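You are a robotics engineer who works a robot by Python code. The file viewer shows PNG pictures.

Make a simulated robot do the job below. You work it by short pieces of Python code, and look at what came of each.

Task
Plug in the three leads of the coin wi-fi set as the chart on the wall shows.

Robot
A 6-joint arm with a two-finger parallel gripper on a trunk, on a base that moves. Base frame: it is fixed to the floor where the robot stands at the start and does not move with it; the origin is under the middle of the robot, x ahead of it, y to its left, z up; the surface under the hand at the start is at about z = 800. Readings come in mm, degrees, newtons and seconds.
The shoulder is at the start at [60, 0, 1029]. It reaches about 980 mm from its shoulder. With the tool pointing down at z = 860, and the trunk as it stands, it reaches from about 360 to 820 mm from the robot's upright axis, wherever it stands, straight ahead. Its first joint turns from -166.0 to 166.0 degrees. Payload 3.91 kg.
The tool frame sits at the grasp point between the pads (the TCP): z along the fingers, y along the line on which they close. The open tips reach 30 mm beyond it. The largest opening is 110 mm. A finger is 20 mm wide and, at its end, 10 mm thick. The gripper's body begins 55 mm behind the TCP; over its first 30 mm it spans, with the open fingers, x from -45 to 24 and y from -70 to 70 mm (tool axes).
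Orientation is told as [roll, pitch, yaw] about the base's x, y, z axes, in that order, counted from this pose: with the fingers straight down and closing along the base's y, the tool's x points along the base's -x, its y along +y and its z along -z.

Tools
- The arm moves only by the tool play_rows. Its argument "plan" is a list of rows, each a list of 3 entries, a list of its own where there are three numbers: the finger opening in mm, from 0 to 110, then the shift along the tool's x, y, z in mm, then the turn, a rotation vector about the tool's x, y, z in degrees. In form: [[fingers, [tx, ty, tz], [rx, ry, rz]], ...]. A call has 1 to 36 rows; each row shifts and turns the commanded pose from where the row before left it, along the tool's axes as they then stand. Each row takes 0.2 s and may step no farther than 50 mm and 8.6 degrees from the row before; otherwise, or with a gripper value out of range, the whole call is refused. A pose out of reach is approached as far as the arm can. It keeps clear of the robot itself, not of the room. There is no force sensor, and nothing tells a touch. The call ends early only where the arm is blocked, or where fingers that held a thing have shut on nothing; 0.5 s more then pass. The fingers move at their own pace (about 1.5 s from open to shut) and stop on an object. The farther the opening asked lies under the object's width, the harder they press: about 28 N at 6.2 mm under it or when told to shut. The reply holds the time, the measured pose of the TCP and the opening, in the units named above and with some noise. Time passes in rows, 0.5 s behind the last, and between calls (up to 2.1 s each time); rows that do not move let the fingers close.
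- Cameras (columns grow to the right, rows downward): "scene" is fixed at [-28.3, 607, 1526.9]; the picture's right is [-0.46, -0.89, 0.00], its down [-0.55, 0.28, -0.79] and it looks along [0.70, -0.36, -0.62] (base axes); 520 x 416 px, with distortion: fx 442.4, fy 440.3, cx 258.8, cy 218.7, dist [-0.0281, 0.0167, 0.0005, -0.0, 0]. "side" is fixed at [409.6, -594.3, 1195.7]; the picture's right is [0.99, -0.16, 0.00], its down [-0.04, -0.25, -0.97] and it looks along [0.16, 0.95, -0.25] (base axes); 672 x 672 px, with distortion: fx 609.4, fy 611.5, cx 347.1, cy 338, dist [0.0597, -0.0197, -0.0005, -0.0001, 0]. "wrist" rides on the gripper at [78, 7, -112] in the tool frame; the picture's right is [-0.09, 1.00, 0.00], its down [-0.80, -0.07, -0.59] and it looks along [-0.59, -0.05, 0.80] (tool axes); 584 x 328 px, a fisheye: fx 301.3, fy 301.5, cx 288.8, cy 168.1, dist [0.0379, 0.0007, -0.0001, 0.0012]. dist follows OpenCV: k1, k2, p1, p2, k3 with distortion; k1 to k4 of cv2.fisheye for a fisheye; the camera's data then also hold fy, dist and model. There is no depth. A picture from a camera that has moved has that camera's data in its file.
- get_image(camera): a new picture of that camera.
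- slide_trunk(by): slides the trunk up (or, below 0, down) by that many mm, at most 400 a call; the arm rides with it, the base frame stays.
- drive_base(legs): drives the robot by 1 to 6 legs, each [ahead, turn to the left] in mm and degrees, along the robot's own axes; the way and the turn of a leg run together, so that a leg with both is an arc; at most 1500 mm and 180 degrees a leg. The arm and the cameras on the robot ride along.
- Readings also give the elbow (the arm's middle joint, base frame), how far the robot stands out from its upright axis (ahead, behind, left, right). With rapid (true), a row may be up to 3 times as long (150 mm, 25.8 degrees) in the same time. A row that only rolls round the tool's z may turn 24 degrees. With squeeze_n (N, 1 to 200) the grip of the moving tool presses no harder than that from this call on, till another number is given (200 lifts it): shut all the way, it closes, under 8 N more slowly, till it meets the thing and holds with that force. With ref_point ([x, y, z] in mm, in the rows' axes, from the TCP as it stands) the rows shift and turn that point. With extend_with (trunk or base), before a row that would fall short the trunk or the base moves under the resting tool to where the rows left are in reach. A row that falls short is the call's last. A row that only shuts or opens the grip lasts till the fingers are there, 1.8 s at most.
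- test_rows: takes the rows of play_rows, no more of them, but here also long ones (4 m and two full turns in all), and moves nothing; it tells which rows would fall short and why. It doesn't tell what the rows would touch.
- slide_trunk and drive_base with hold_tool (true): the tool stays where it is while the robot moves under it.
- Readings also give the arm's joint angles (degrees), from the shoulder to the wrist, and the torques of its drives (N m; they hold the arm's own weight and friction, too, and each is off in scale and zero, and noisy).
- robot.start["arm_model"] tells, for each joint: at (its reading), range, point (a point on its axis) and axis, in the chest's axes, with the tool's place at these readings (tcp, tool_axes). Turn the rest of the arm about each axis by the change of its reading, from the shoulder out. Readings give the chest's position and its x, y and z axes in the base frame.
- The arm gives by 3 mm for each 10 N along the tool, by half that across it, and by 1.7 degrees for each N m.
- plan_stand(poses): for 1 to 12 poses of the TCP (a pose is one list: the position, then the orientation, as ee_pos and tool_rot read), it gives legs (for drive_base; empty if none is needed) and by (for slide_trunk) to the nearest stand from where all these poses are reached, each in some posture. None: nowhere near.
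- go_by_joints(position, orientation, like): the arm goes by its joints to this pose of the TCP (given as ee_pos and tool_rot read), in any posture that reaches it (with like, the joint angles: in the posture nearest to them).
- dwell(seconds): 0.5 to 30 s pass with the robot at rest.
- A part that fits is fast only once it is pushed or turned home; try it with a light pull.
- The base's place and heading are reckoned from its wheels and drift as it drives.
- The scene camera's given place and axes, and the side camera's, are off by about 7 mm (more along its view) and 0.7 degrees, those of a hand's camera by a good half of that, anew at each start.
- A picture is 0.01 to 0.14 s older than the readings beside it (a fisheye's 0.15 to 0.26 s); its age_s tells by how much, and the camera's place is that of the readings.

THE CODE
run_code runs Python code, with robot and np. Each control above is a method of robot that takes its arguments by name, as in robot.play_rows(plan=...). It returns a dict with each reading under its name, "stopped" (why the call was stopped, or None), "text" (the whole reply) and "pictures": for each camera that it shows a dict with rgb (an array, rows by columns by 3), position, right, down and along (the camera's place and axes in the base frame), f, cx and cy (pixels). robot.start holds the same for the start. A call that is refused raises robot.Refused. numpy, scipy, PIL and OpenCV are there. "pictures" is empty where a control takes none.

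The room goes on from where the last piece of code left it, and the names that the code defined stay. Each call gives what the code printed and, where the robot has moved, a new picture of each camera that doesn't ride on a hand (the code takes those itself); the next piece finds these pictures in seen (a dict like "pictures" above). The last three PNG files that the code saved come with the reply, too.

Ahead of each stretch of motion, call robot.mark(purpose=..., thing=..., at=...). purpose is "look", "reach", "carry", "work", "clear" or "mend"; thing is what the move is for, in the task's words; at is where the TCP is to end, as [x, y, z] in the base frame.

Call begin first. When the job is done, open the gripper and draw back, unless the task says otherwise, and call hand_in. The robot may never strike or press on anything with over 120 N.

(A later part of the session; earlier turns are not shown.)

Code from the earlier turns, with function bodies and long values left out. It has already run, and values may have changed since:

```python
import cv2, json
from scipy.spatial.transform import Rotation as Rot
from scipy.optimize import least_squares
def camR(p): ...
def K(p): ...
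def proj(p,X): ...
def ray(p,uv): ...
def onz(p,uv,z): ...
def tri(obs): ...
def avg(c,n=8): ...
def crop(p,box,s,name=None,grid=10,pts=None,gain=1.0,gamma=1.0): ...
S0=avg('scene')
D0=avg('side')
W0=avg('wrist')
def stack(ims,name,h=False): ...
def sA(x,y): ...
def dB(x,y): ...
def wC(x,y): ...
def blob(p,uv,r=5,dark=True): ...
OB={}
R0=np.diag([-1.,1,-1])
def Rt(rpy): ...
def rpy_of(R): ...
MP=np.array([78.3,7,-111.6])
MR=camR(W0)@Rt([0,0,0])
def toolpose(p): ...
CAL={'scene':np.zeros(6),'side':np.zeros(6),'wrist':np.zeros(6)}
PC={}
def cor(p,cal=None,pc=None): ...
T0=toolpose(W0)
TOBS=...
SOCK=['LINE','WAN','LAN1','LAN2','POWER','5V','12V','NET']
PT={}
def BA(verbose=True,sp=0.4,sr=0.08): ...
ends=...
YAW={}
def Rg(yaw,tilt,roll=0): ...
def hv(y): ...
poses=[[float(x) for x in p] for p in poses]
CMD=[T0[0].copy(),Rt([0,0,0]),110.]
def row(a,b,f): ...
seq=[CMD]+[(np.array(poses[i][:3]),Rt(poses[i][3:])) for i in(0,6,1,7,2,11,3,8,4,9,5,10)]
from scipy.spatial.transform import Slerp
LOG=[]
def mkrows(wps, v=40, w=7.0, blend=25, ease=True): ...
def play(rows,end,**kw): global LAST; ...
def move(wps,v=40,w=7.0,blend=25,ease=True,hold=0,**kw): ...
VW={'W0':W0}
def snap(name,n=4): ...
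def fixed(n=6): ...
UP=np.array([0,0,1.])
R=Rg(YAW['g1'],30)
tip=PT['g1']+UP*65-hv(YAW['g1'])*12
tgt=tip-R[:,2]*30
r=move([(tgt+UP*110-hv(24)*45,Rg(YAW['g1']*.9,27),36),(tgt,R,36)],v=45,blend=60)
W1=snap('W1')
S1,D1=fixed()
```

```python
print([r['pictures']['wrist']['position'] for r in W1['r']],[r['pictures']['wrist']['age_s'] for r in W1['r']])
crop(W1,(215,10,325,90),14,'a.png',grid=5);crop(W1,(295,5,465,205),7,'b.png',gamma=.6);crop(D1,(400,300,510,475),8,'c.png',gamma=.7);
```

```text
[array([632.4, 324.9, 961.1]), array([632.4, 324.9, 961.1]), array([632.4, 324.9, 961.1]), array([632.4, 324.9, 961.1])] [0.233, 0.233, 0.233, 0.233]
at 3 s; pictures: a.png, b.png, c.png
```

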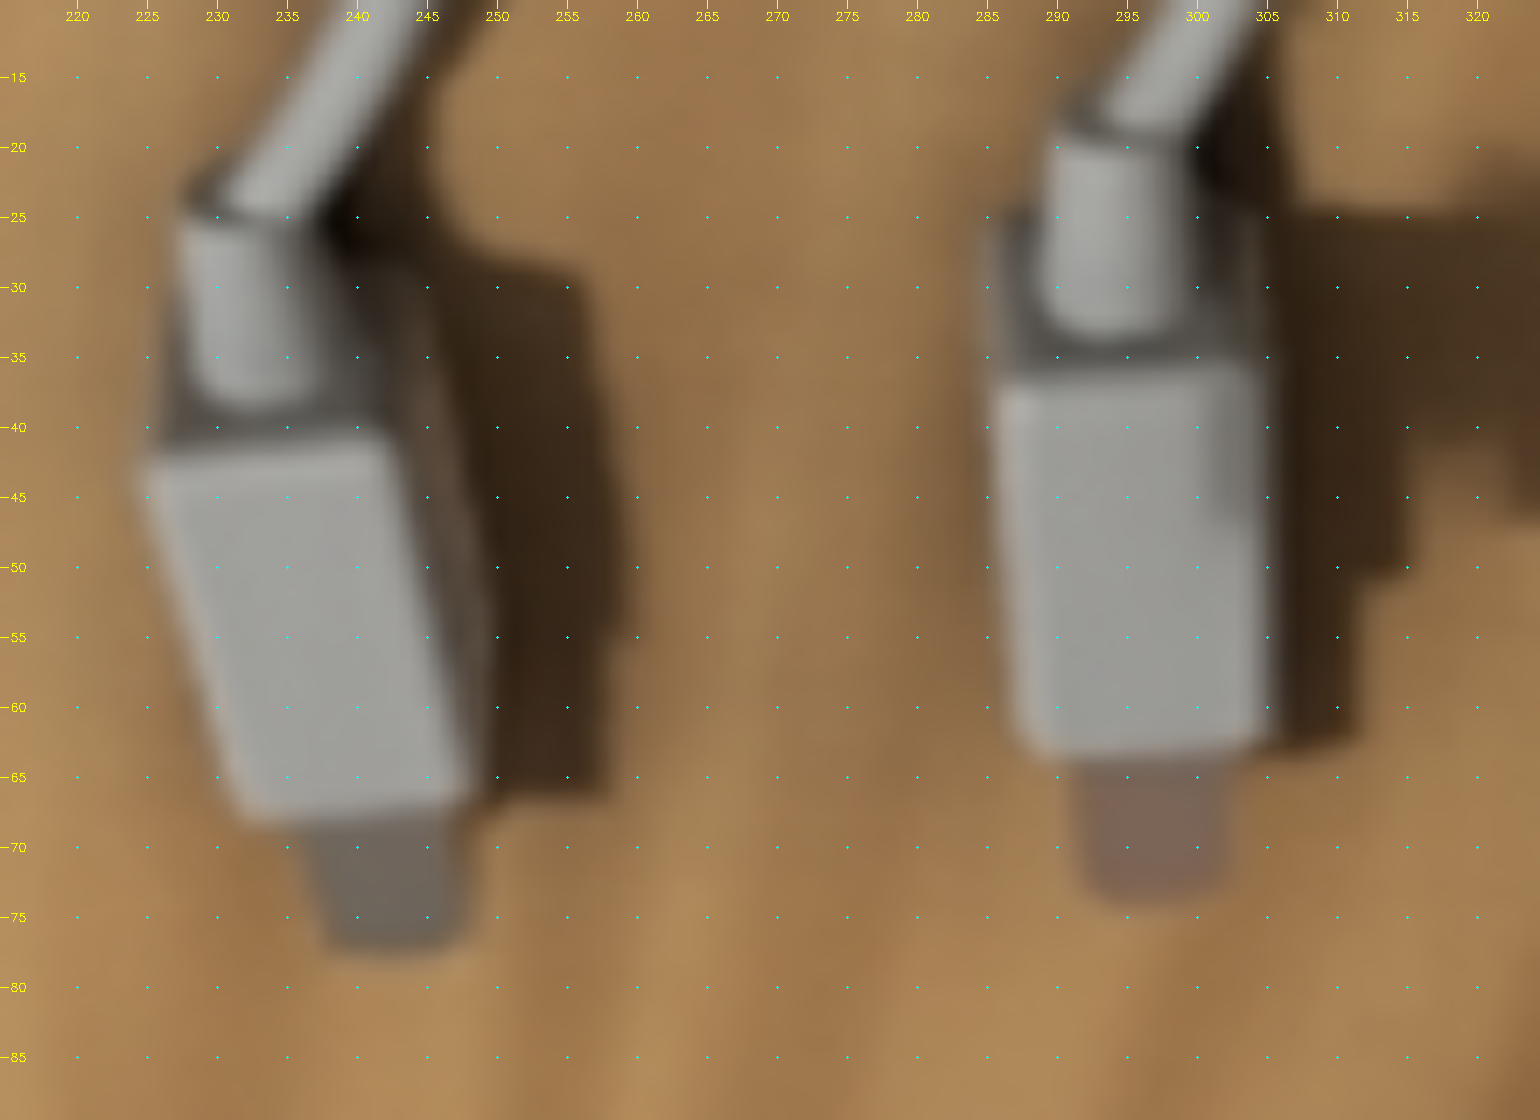

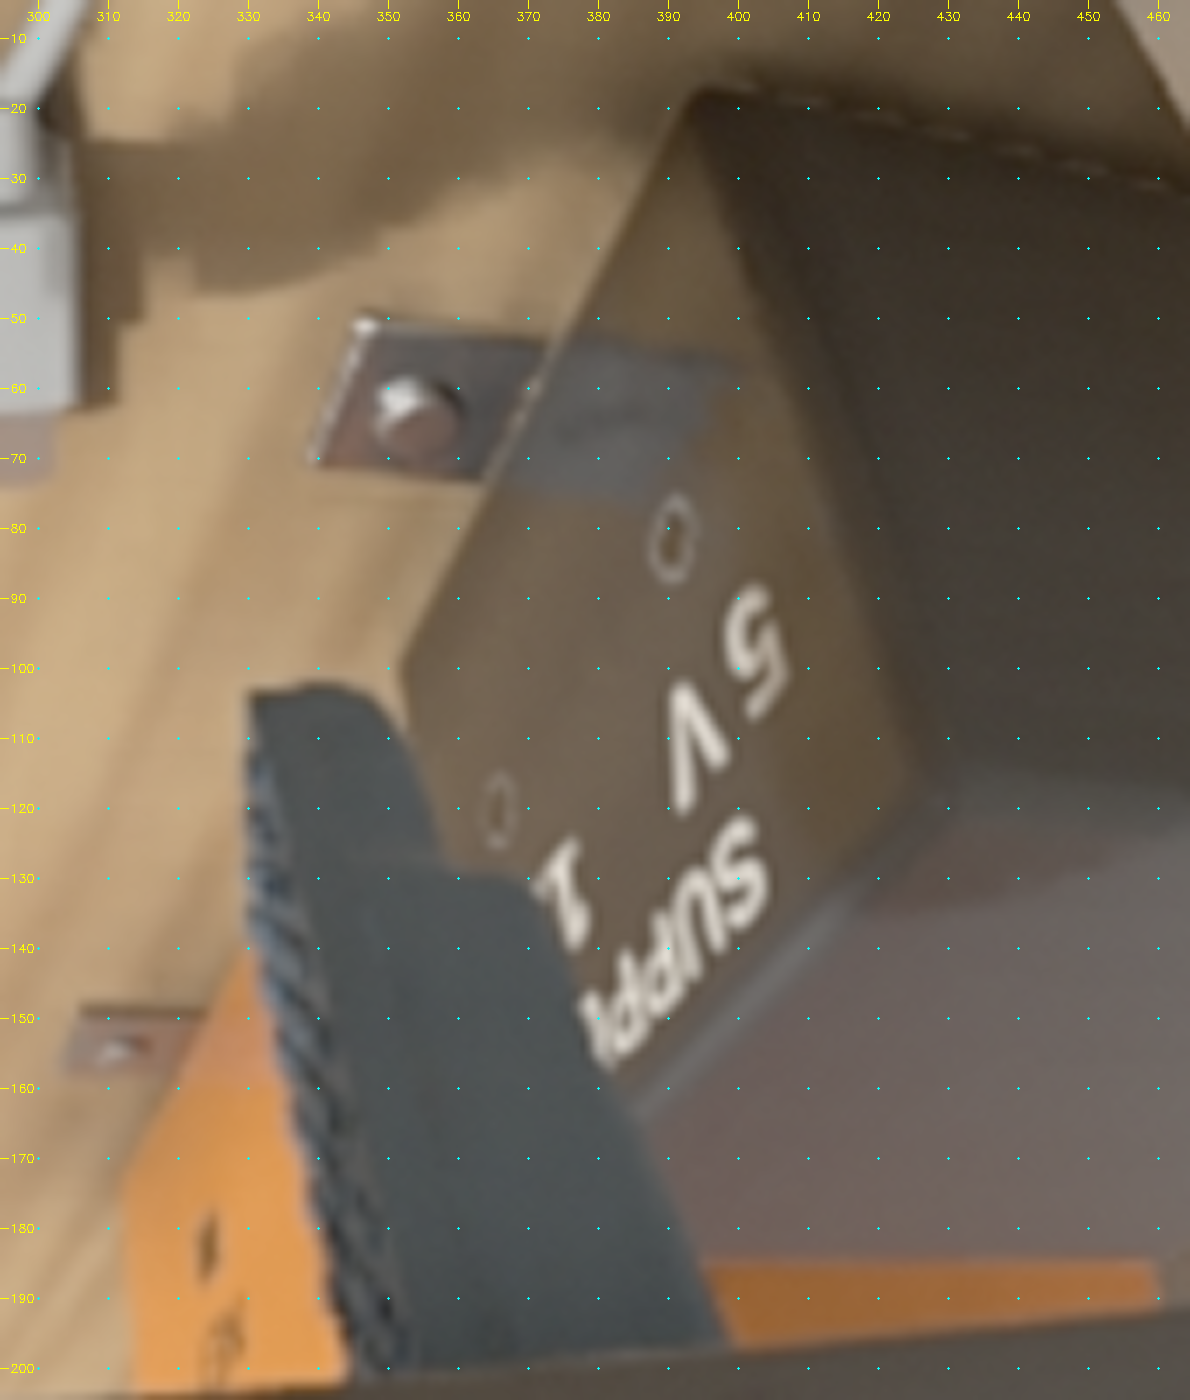

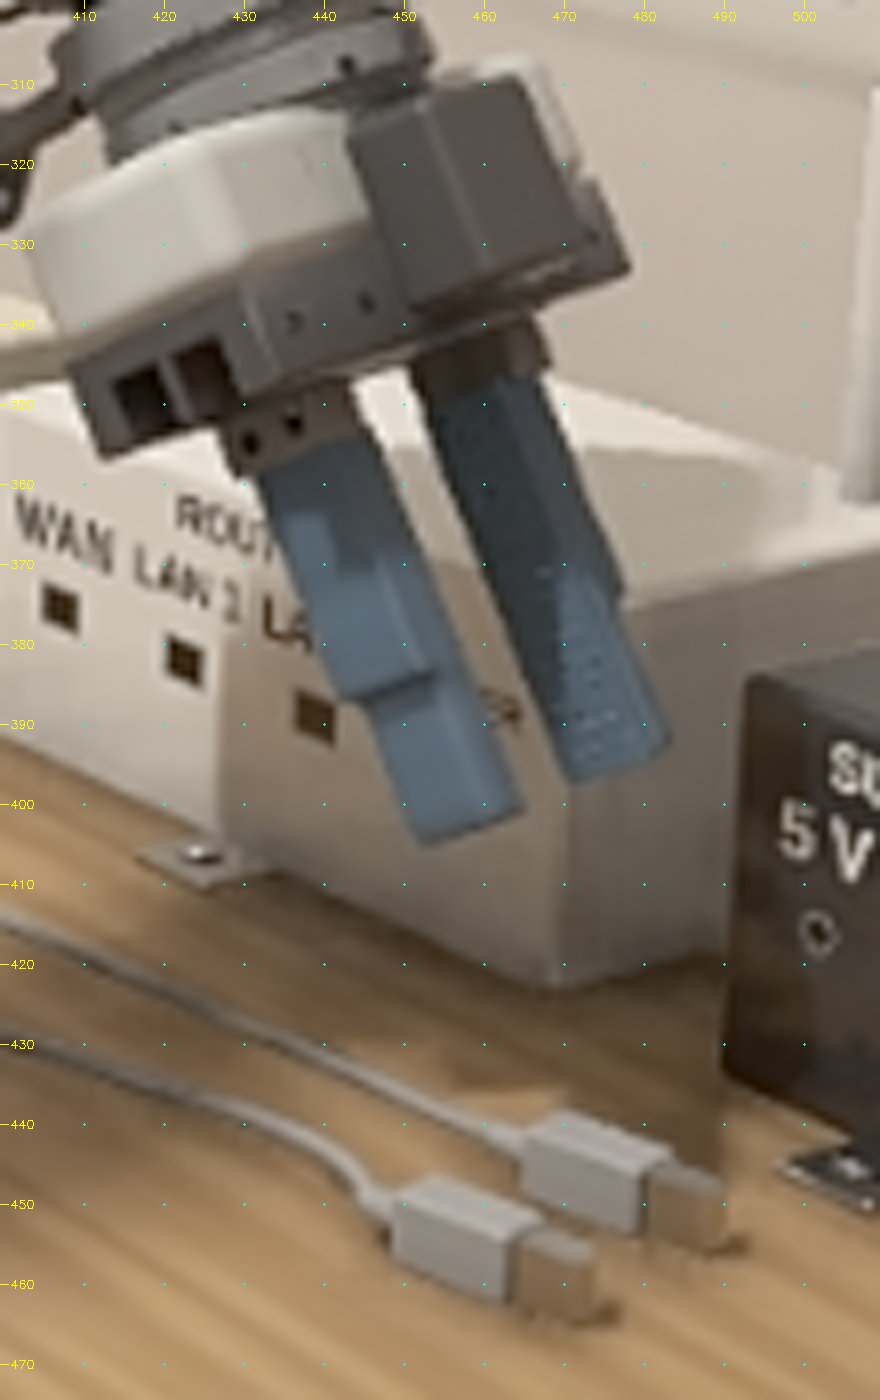

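```python
OB['5V'].append((W1,(390.7,81.5)));OB['12V'].append((W1,(365.8,120.3)));OB['NET'].append((W1,(324.2,182.6)))
OB['sBL'].append((W1,(393.5,16)));OB['sBR'].append((W1,(351.3,100.3)));OB['cBR'].append((W1,(311.8,172)))
OB['k1'].append((W1,(127.5,114.5)));OB['k2'].append((W1,(102,125)))
for k,w,d in[('g1a',(285.5,37),(464.8,441.3)),('g1b',(287.5,63.7),(479.7,445.8)),('g1c',(305.3,62.3),(484,443.5)),('g2a',(224.5,42.3),(448.6,449.2)),('g2b',(231.7,68.5),(463,454.6)),('g2c',(248.7,66.3),(467.7,452))]:
    OB[k]=[(W1,w),(D0,d)]
T1=toolpose(W1)
TOBS+=[(W1,T1,(10,-18.2,30),(254.2,109)),(W1,T1,(10,18.2,30),(330,103.2)),(W1,T1,(-10,-18.2,30),(258.8,140)),
(D1,T1,(10,18.2,30),(470.7,397.6)),(D1,T1,(-10,18.2,30),(480.8,393.8)),(D1,T1,(-10,-18.2,30),(465,400.6)),(D1,T1,(10,-28,30),(452.3,405.7))]
BA()
def onplane(p,uv,n,d0):
    d=ray(p,uv);t=(d0-p['position']@n)/(d@n);return p['position']+d*np.asarray(t)[...,None]
N=hv(24);L=hv(114)
def rect(p,c,ex,ey,hw,hh,s=16,gamma=1.,grid=5):
    # picture of plane through c; ex to right, ey up
    xs=(np.arange(int(2*hw*s))+.5)/s-hw;ys=hh-(np.arange(int(2*hh*s))+.5)/s
    X=c+xs[None,:,None]*ex+ys[:,None,None]*ey
    uv=proj(cor(p),X.reshape(-1,3)).reshape(len(ys),len(xs),2).astype(np.float32)
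    im=cv2.remap(p['fl'].astype(np.float32),uv[...,0],uv[...,1],cv2.INTER_CUBIC)
    im=(255*(np.clip(im,0,255)/255)**gamma).astype(np.uint8)
    if grid:
        for x in np.arange(-(hw//grid)*grid,hw,grid):
            for y in np.arange(-(hh//grid)*grid,hh,grid):
                cv2.circle(im,(int((x+hw)*s),int((hh-y)*s)),2 if x==0 and y==0 else 1,(255,0,0) if x==0 or y==0 else (0,255,255),-1)
    return im
stack([stack([rect(p,PT[k],-L,UP,12,12) for k in['LINE','WAN','LAN2','NET','POWER']],None,True) for p in(D0,S0)],'a.png')
h=hv(YAW['g1']);l=hv(YAW['g1']+90)
stack([rect(W1,PT['g1']+UP*6,h,l,35,14),rect(D1,PT['g1']-l*5,h,UP,35,14),rect(S0,PT['b1']+UP*5,hv(100.3),hv(190.3),35,14)],'b.png');
```

```text
cal {'scene': array([-0.35,  5.12,  1.69,  0.13,  0.33, -0.31]), 'side': array([-1.17,  3.8 , -1.9 ,  0.11,  0.57,  0.17]), 'wrist': array([-1.42,  1.77,  6.97,  0.08,  0.31,  0.09])} cost 53.90860270146982 284
LINE [639.48 528.54 837.94] sc(0.1,-0.1) si(-0.0,-0.0) W0(0.1,0.0)
WAN [677.8  442.42 838.06] sc(0.0,0.1) si(0.1,0.0) W0(0.1,-0.0)
LAN1 [695.92 402.38 838.02] sc(-0.0,0.1) si(-0.0,-0.1) W0(-0.1,0.1)
LAN2 [714.   362.62 837.99] sc(0.0,-0.0) si(-0.0,-0.0)
POWER [731.88 321.99 838.07] sc(-0.0,0.1) si(0.0,0.0)
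NET [848.14  62.86 838.05] sc(0.1,-0.0) si(-0.0,0.1) W1(0.1,0.0)
12V [792.56 187.14 838.02] sc(-0.2,-0.4) si(-0.1,0.1) W1(-0.0,-0.0)
5V [772.8  231.11 838.08] sc(0.1,0.2) si(0.1,-0.0) W1(0.0,-0.0)
ant1 [769.69 493.99 972.13] sc(0.1,0.1) si(-0.1,0.2) W0(0.3,0.4)
ant2 [831.49 356.61 972.95] sc(0.0,0.1) si(0.0,-0.1)
slot [848.27  62.98 946.43] sc(-0.0,-0.1) si(-0.0,0.0)
rTL [667.42 467.92 882.22] sc(-0.2,-0.3) si(-0.1,0.0) W0(-0.2,-0.2)
rTR [744.77 296.56 881.86] sc(-0.0,-0.0) si(-0.0,0.0)
rBL [668.53 468.6  800.07] sc(0.1,0.0) si(-0.2,0.1) W0(0.1,0.4)
rBR [745.79 296.67 800.38] sc(-0.2,-0.2) si(-0.1,0.3)
oTL [629.53 554.84 881.8 ] sc(-0.1,-0.1) si(-0.1,-0.1) W0(-0.2,-0.1)
oTR [652.49 502.96 881.4 ] sc(0.0,-0.2) si(-0.4,0.6) W0(0.3,0.5)
oBL [630.   555.05 800.23] sc(-0.1,0.0) W0(-0.1,-0.0)
oBR [653.36 502.73 800.4 ] sc(-0.1,0.4) si(0.1,-0.2) W0(-0.4,-0.1)
sTL [764.61 253.05 882.31] sc(0.1,0.4) si(0.2,-0.2)
sTR [803.47 166.01 881.55] sc(-0.1,-0.4) si(-0.1,0.2)
sBL [764.37 254.08 800.08] sc(0.4,0.6) si(-0.1,-0.0) W0(-0.1,-0.7) W1(0.3,0.3)
sBR [804.66 164.94 800.44] sc(-0.0,0.2) si(-0.0,0.0) W0(-0.3,-0.3) W1(0.2,0.0)
cTL [ 824.31  122.78 1026.8 ] sc(-0.1,-0.5) si(-0.1,0.2)
cBL [823.68 120.55 800.01] sc(0.2,0.2) si(0.1,-0.2)
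cBR [875.7    4.91 799.58] sc(-0.3,-0.3) si(-0.4,0.4) W1(0.3,1.3)
b1 [440.67 445.93 806.06] sc(-0.0,0.0) si(0.1,-0.1) W0(-0.0,-0.2)
b2 [401.65 436.94 806.07] sc(-0.1,0.0) si(0.2,-0.2) W0(-0.2,-0.3)
g1 [719.73 200.21 806.11] sc(0.1,0.3) si(0.3,-0.3) W0(-0.1,-0.4)
g2 [687.08 177.4  806.1 ] sc(-0.1,0.2) si(0.1,-0.2) W0(-0.2,-0.1)
k1 [623.73  53.56 803.6 ] sc(-0.2,0.2) si(0.8,0.2) W0(0.5,-0.1) W1(-0.6,0.1)
k2 [598.29  22.83 804.01] sc(-0.3,0.1) si(0.7,0.1) W0(0.1,0.1) W1(-0.7,-0.1)
g1a [707.98 207.4  811.78] W1(-0.1,-0.1) si(0.4,-0.2)
g1b [722.28 186.88 812.43] W1(0.1,0.1) si(-0.2,0.2)
g1c [732.2  194.36 812.39] W1(-0.0,-0.1) si(0.1,-0.1)
g2a [675.46 184.78 811.52] W1(-0.1,-0.1) si(0.2,-0.1)
g2b [689.63 163.77 812.09] W1(-0.1,-0.1) si(0.1,-0.1)
g2c [699.47 171.3  812.01] W1(-0.1,-0.1) si(0.3,-0.2)
[[0.7, -0.7], [1.1, 0.7], [-1.0, -0.7], [-1.1, 0.9], [-0.0, -0.1], [-1.0, -0.1], [0.0, -0.2], [-0.6, 0.0], [0.2, -0.2], [0.9, 0.4], [-0.3, -0.1], [0.9, -0.6], [-2.1, -0.6], [1.9, 2.1], [-1.0, -0.2], [-0.8, 0.1], [0.8, -0.6], [-0.8, -0.4]]
{'W0': array([-0.18,  0.01, -0.05,  0.03,  0.07,  0.01]), 'W1': array([-0.57,  0.2 ,  0.57, -0.05, -0.01, -0.05])}
at 3 s; pictures: a.png, b.png
```

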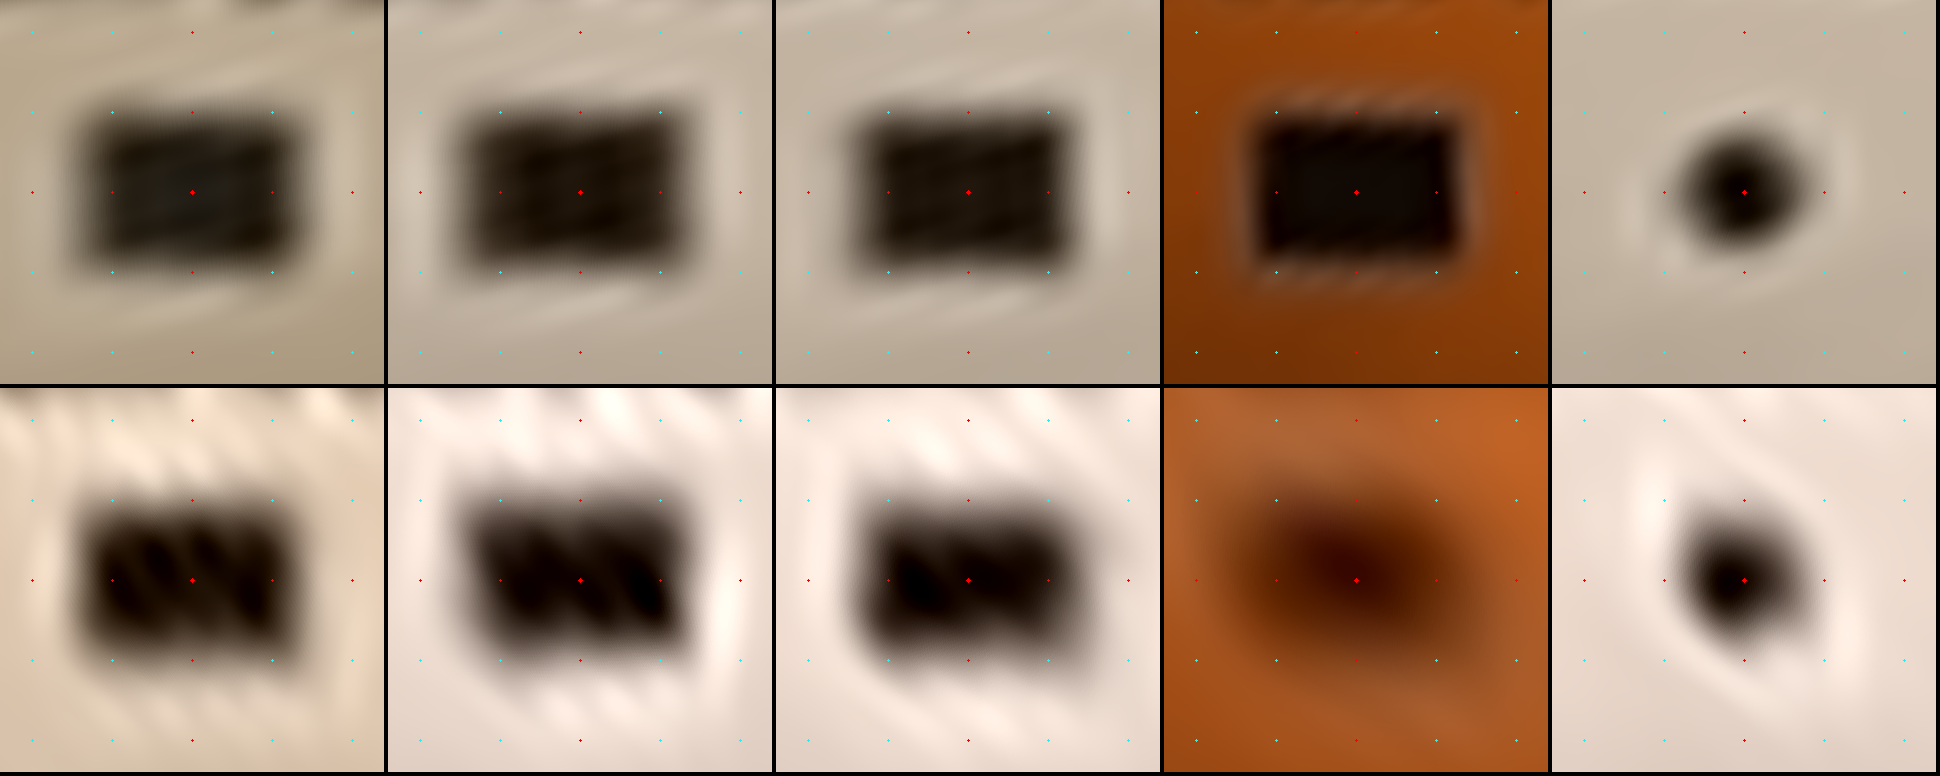

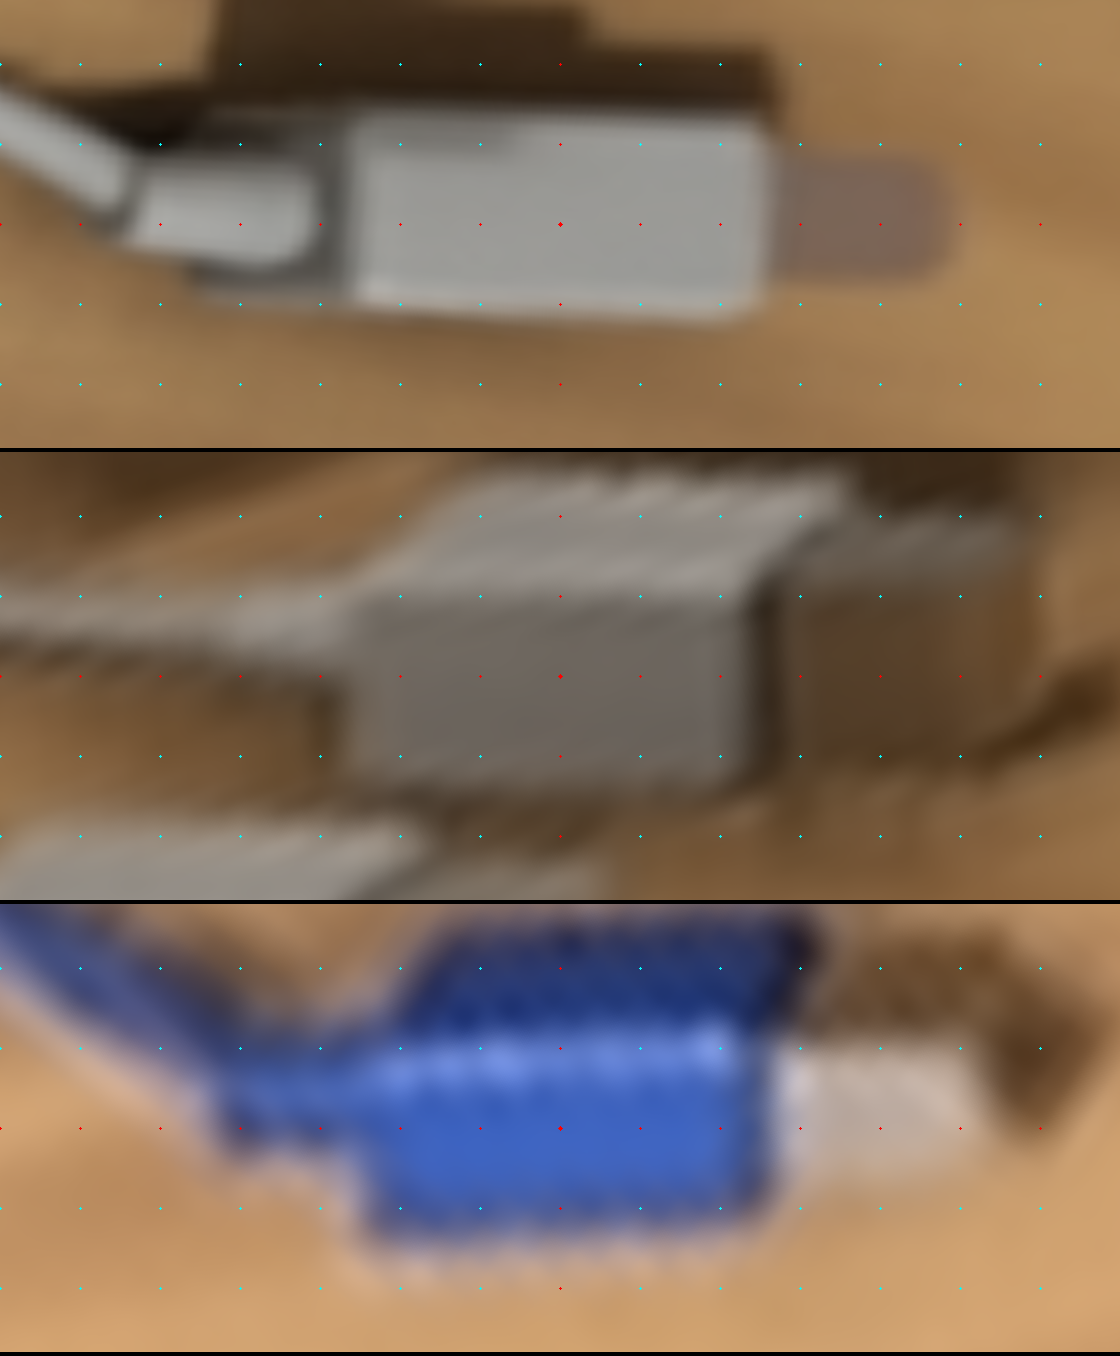

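```python
ZT=800.1
cw=cor(W1,None,{});T=toolpose(W1)
print('cam in tool',T[1].T@(cw['position']-T[0]))
for uv in[(98,213.5),(495,188)]:
    X=onplane(cw,uv,T[1][:,0],T[1][:,0]@T[0]+24);print('body corner',T[1].T@(X-T[0]))
q=onz(cor(W1),[(285.5,37),(287.5,63.7),(305.3,62.3),(305.3,35.3)],ZT+12);print(q)
c=q.mean(0);d=(q[1]+q[2]-q[0]-q[3]);yw=np.degrees(np.arctan2(d[1],d[0]));print(c,yw)
q2=onz(cor(W1),[(224.5,42.3),(231.7,68.5),(248.7,66.3),(242.8,40.3)],ZT+12);print(q2.mean(0),(q2.mean(0)-c)@hv(yw+90))
def cpose(c,yaw,a,lat,h,op,tilt=30):
    R=Rg(yaw,tilt);p=np.array([c[0],c[1],ZT+h])+hv(yaw)*a+hv(yaw+90)*lat
    return (p-R@np.array([10,0,30.]),R,op)
OFF=np.array([0,-.4,2.5])
def off(w): return (w[0]-OFF,w[1],w[2])
def fl(x): return [float(v) for v in x]
gc,gy=c,yw
w=cpose(gc,gy,-4,8,18,20)
robot.mark(purpose='reach',thing='first plug of the grey lead',at=fl(w[0]))
r=move([off(w)],v=18,hold=1)
W2=snap('W2');S2,D2=fixed()
print(toolpose(W2)[0]-CMD[0])
crop(W2,(0,0,584,328),3,'a.png',grid=20);crop(D2,(400,340,540,480),8,'c.png',gamma=.7);
```

```text
cam in tool [  72.87    5.09 -107.06]
body corner [ 24.   -53.06 -55.98]
body corner [ 24.    54.2  -56.03]
[[707.96 207.58 812.1 ]
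 [722.37 186.64 812.1 ]
 [732.45 194.09 812.1 ]
 [718.07 215.16 812.1 ]]
[720.21 200.87 812.1 ] -55.57687680309327
[687.47 178.12 812.1 ] -39.86540014717091
6 rows; stopped None t 4.8 pos [721.2, 213.4, 849.2] err(n,l,z) [-0.16 -0.93  2.62] drot [-0.13  0.01 -0.07] open 21.7 tq [-0.33, -18.26, 0.02, -7.07, -0.6, 0.08, -0.03] chest [0.4, 0.4, 1029.7]
[ 0.05 -0.05  1.38]
at 5 s; pictures: scene, side, a.png, c.png
```

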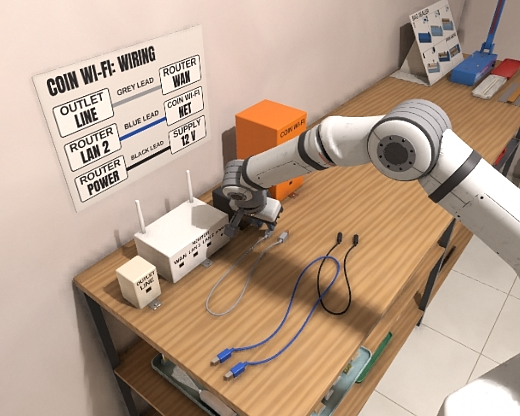

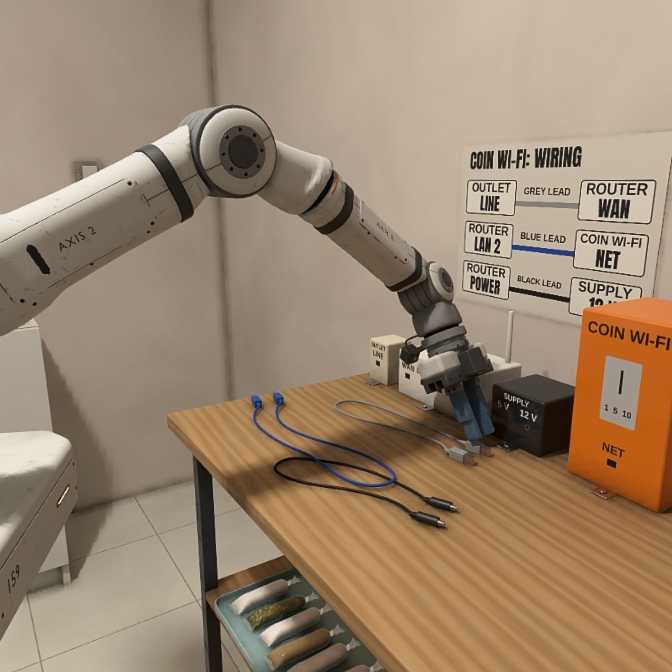

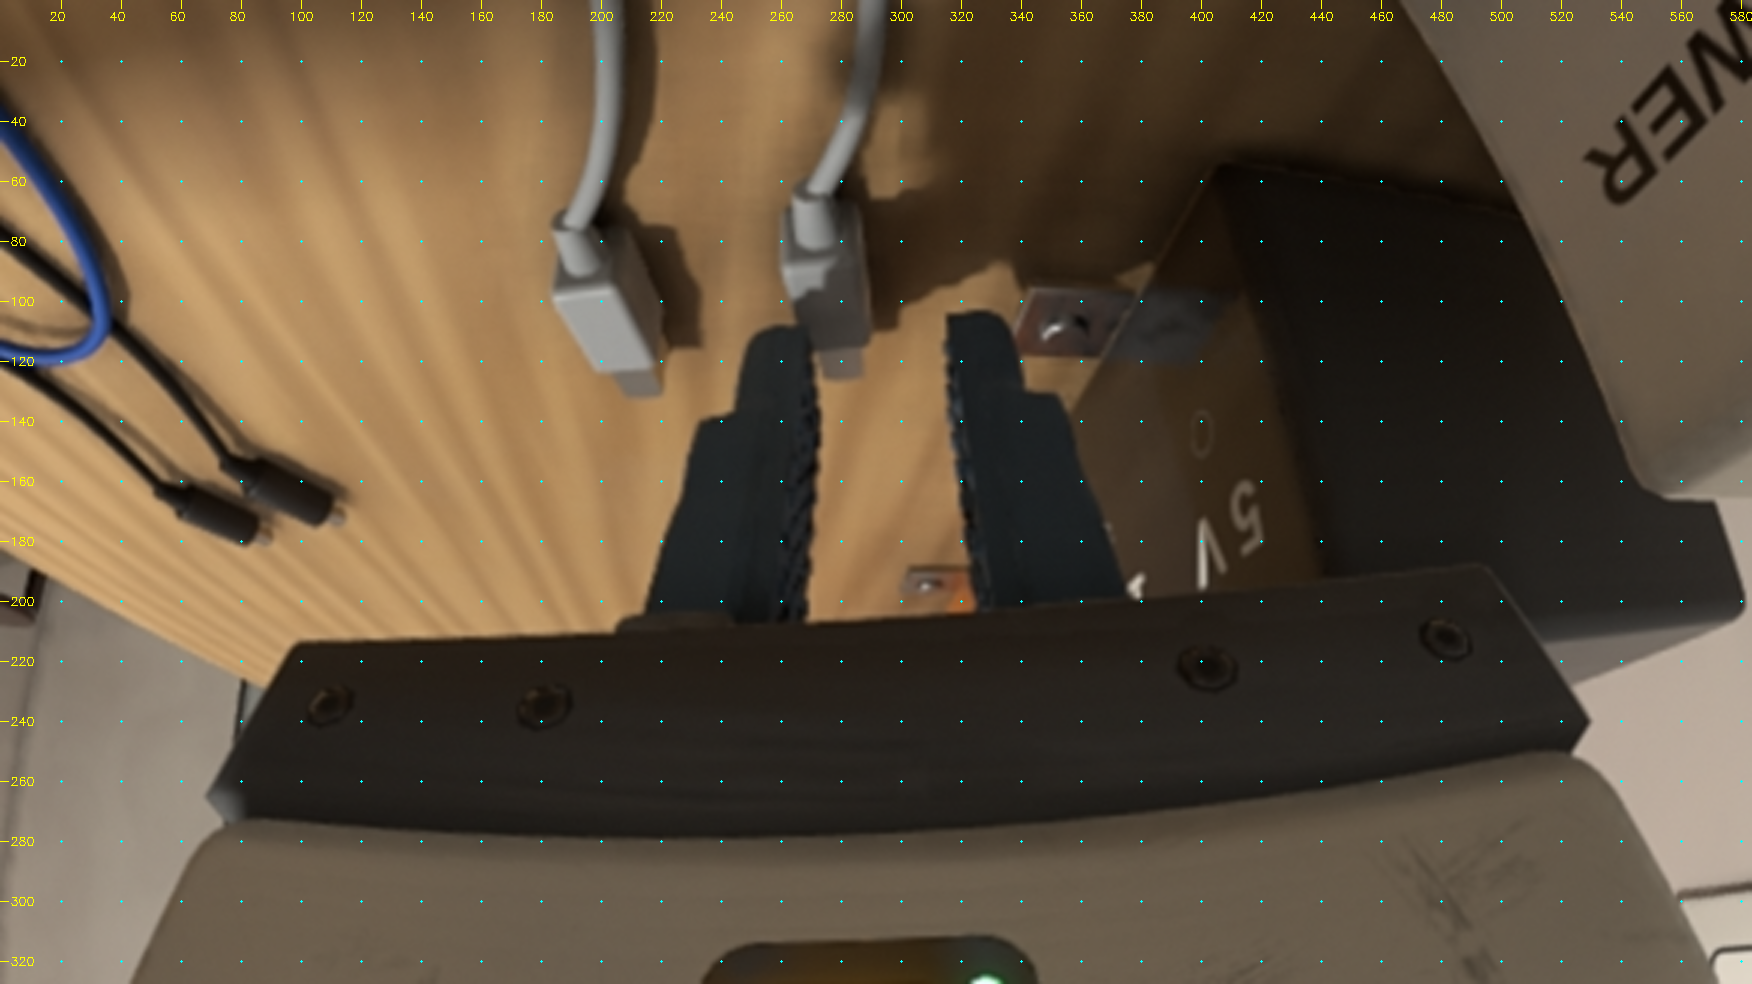

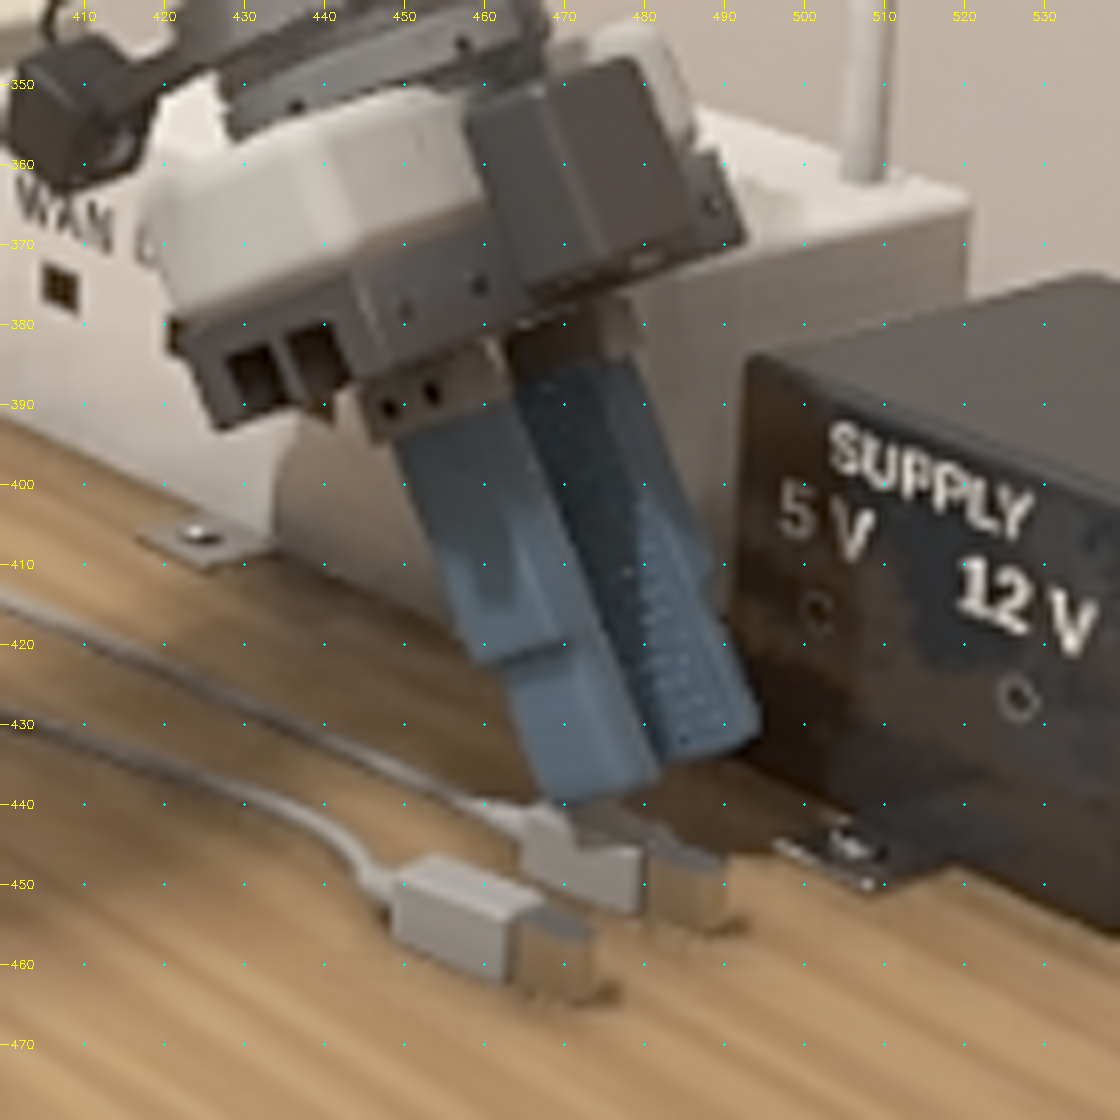

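```python
ks=['g1a','g1b','g1c','g2a','g2b','g2c']
T2=toolpose(W2)
fp=[T2[0]+T2[1]@np.array(v) for v in[(10,-10.85,30),(10,10.85,30),(-10,-10.85,30)]]
crop(W2,(175,55,345,145),10,'a.png',grid=5,pts=proj(cor(W2),[PT[k] for k in ks]+fp),gamma=.7)
print(proj(cor(W2),[PT[k] for k in ks+['5V','sBL']]))
stack([crop(W2,(380,40,450,170),8,grid=5,gamma=.5,pts=proj(cor(W2),[PT['5V'],PT['sBL']])),crop(D2,(445,415,505,470),18,grid=5,gamma=.7,pts=proj(cor(D2),[PT[k] for k in ks]+fp))],'b.png',True)
d=fp[0]-gc;print(d@hv(gy),d@hv(gy+90),fp[0][2]-ZT)
```

```text
[[259.79  89.71]
 [267.56 118.28]
 [289.72 115.83]
 [184.02  98.6 ]
 [199.75 124.96]
 [219.7  122.11]
 [398.74 144.27]
 [404.03  54.77]]
-4.304258138223197 -2.6969720438087896 16.89821778096416
at 5 s; pictures: a.png, b.png
```

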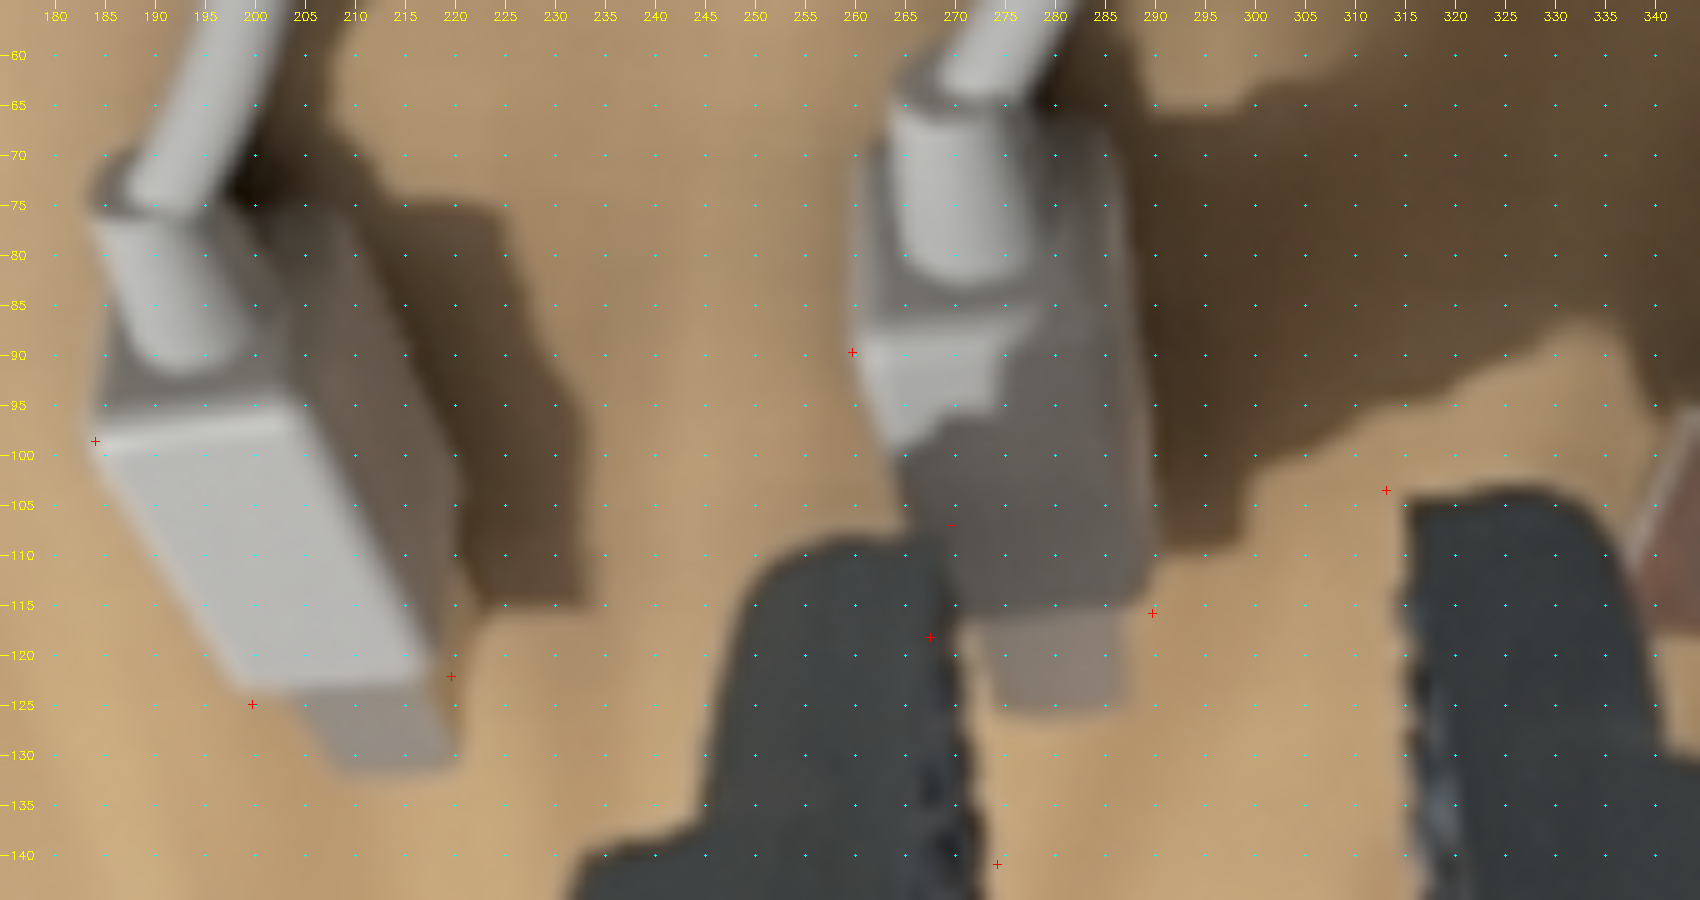

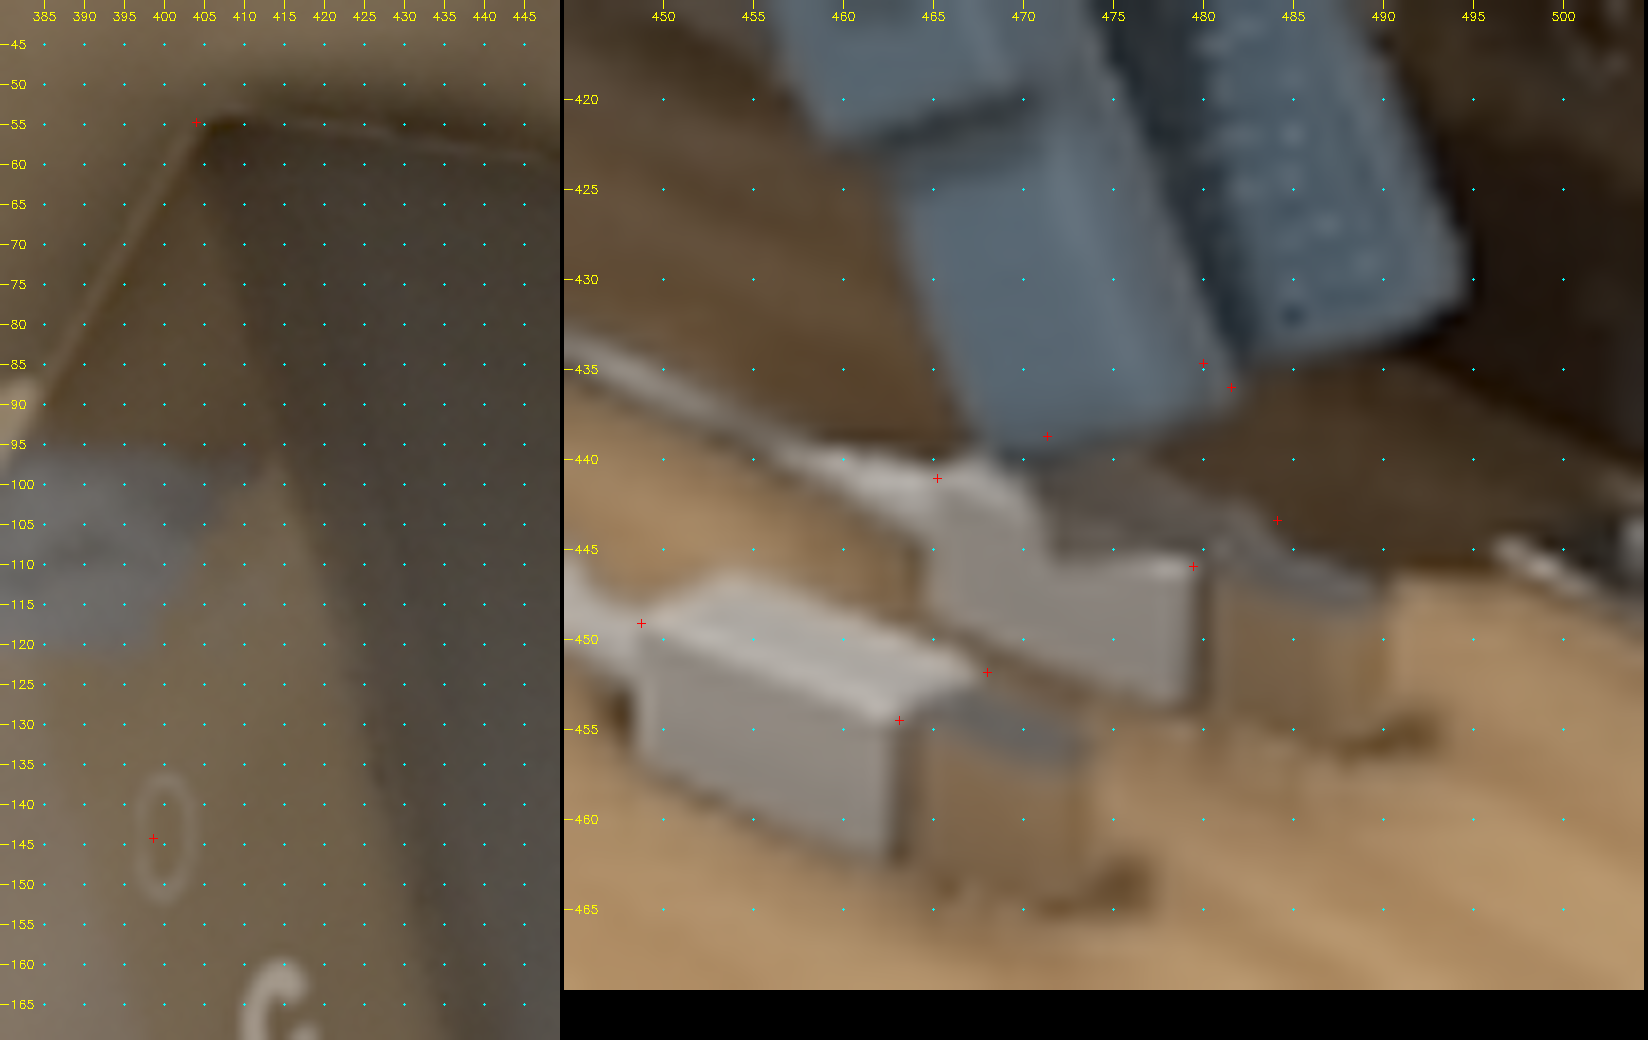

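```python
for k,uv in[('g1a',(259.3,88.3)),('g1c',(289.5,114.5)),('g2a',(183,98)),('g2b',(198.3,124.3)),('g2c',(219,121.7)),('5V',(400,144)),('sBL',(404.8,53.3))]: OB[k].append((W2,uv))
TOBS=[(p,T,(pt[0],pt[1]+(np.sign(pt[1])*.7 if abs(pt[1]) in(55,18.2) else 0),pt[2]),uv) for p,T,pt,uv in TOBS]
TOBS+=[(W2,T2,(10,-11.5,30),(268.7,107.8)),(W2,T2,(10,11.5,30),(314.8,104)),(D2,T2,(-10,-11.5,30),(482.3,436.4))]
BA(False);ZT=np.mean([PT[k][2] for k in['rBL','rBR','oBL','oBR','sBL','sBR','cBL','cBR']]);print(ZT,PT['LINE'],PC,[PT[k][2] for k in ks])
def tp(p):
    t,R=toolpose(p);e=PC.get(p['id'],np.zeros(6));return t+e[:3],Rot.from_rotvec(np.radians(e[3:])).as_matrix()@R
gc=(PT['g1a']+PT['g1c'])/2
t,R=tp(W2);f=t+R@np.array([10,-10.85,30]);print((f-gc)@hv(gy),(f-gc)@hv(gy+90),f[2]-gc[2])
OFF=t-CMD[0];print(OFF)
def tip_rows(c,yaw,side,op=21.7,dl=1.5,a=-4,cmdop=20,tilt=30):
    # side=-1: plug tips toward the tool's -y
    pts=[(-4,13.5),(-4,12-dl),(-4,12-dl)]
    r=12.65
    for an in[-7,5,17,29,41,52]: pts.append((r*np.sin(np.radians(an)),r*np.cos(np.radians(an))-dl))
    pts+=[(13,6.5),(6+op/2,6.5)]
    return [off(cpose(c,yaw,a,side*(6+u-op/2),z,cmdop,tilt)) for u,z in pts]
def direct(ws,hold=0,**kw):
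    Q=[CMD]+ws;rows=[row(a,b,b[2]) for a,b in zip(Q,Q[1:])];rows+=[[rows[-1][0],[0,0,0],[0,0,0]]]*hold
    return play(rows,ws[-1],**kw)
ws=tip_rows(gc,gy,-1)
robot.mark(purpose='work',thing='first plug of the grey lead: tip it onto its flat side',at=fl(ws[-1][0]+OFF))
r=direct(ws)
W3=snap('W3');S3,D3=fixed()
print(toolpose(W3)[0]-CMD[0])
crop(W3,(170,0,420,210),6,'a.png',gamma=.7);crop(D3,(400,380,540,480),10,'c.png',gamma=.7);
```

```text
cal {'scene': array([-0.95,  5.68, -0.33,  0.12,  0.33, -0.29]), 'side': array([-0.43,  4.2 , -1.74,  0.07,  0.66,  0.18]), 'wrist': array([-1.73,  2.02,  5.95,  0.03,  0.23,  0.12])} cost 46.36861580087952 310
800.2833561876398 [638.72 529.89 838.18] {'W0': array([-0.14,  0.03, -0.07,  0.03,  0.06,  0.  ]), 'W1': array([-0.79,  0.61,  0.76, -0.03, -0.  , -0.05]), 'W2': array([ 0.41, -0.57, -0.42, -0.01, -0.  ,  0.01])} [np.float64(811.7604125279342), np.float64(812.5761124755113), np.float64(812.2728366938821), np.float64(811.766485785063), np.float64(812.2518787070719), np.float64(812.2254121122099)]
-2.510320966687434 -2.52099023140713 4.566229165503955
[ 0.46 -0.62  0.96]
11 rows; stopped None t 7.4 pos [702.1, 202.3, 836.3] err(n,l,z) [-1.77 -1.11 -0.5 ] drot [ 0.02 -0.2  -0.02] open 19.1 tq [-0.07, -18.19, -0.17, -6.84, -0.38, 0.1, 0.02] chest [0.4, 0.3, 1029.7]
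[ 0.4  -0.47 -0.65]
at 8 s; pictures: scene, side, a.png, c.png
```

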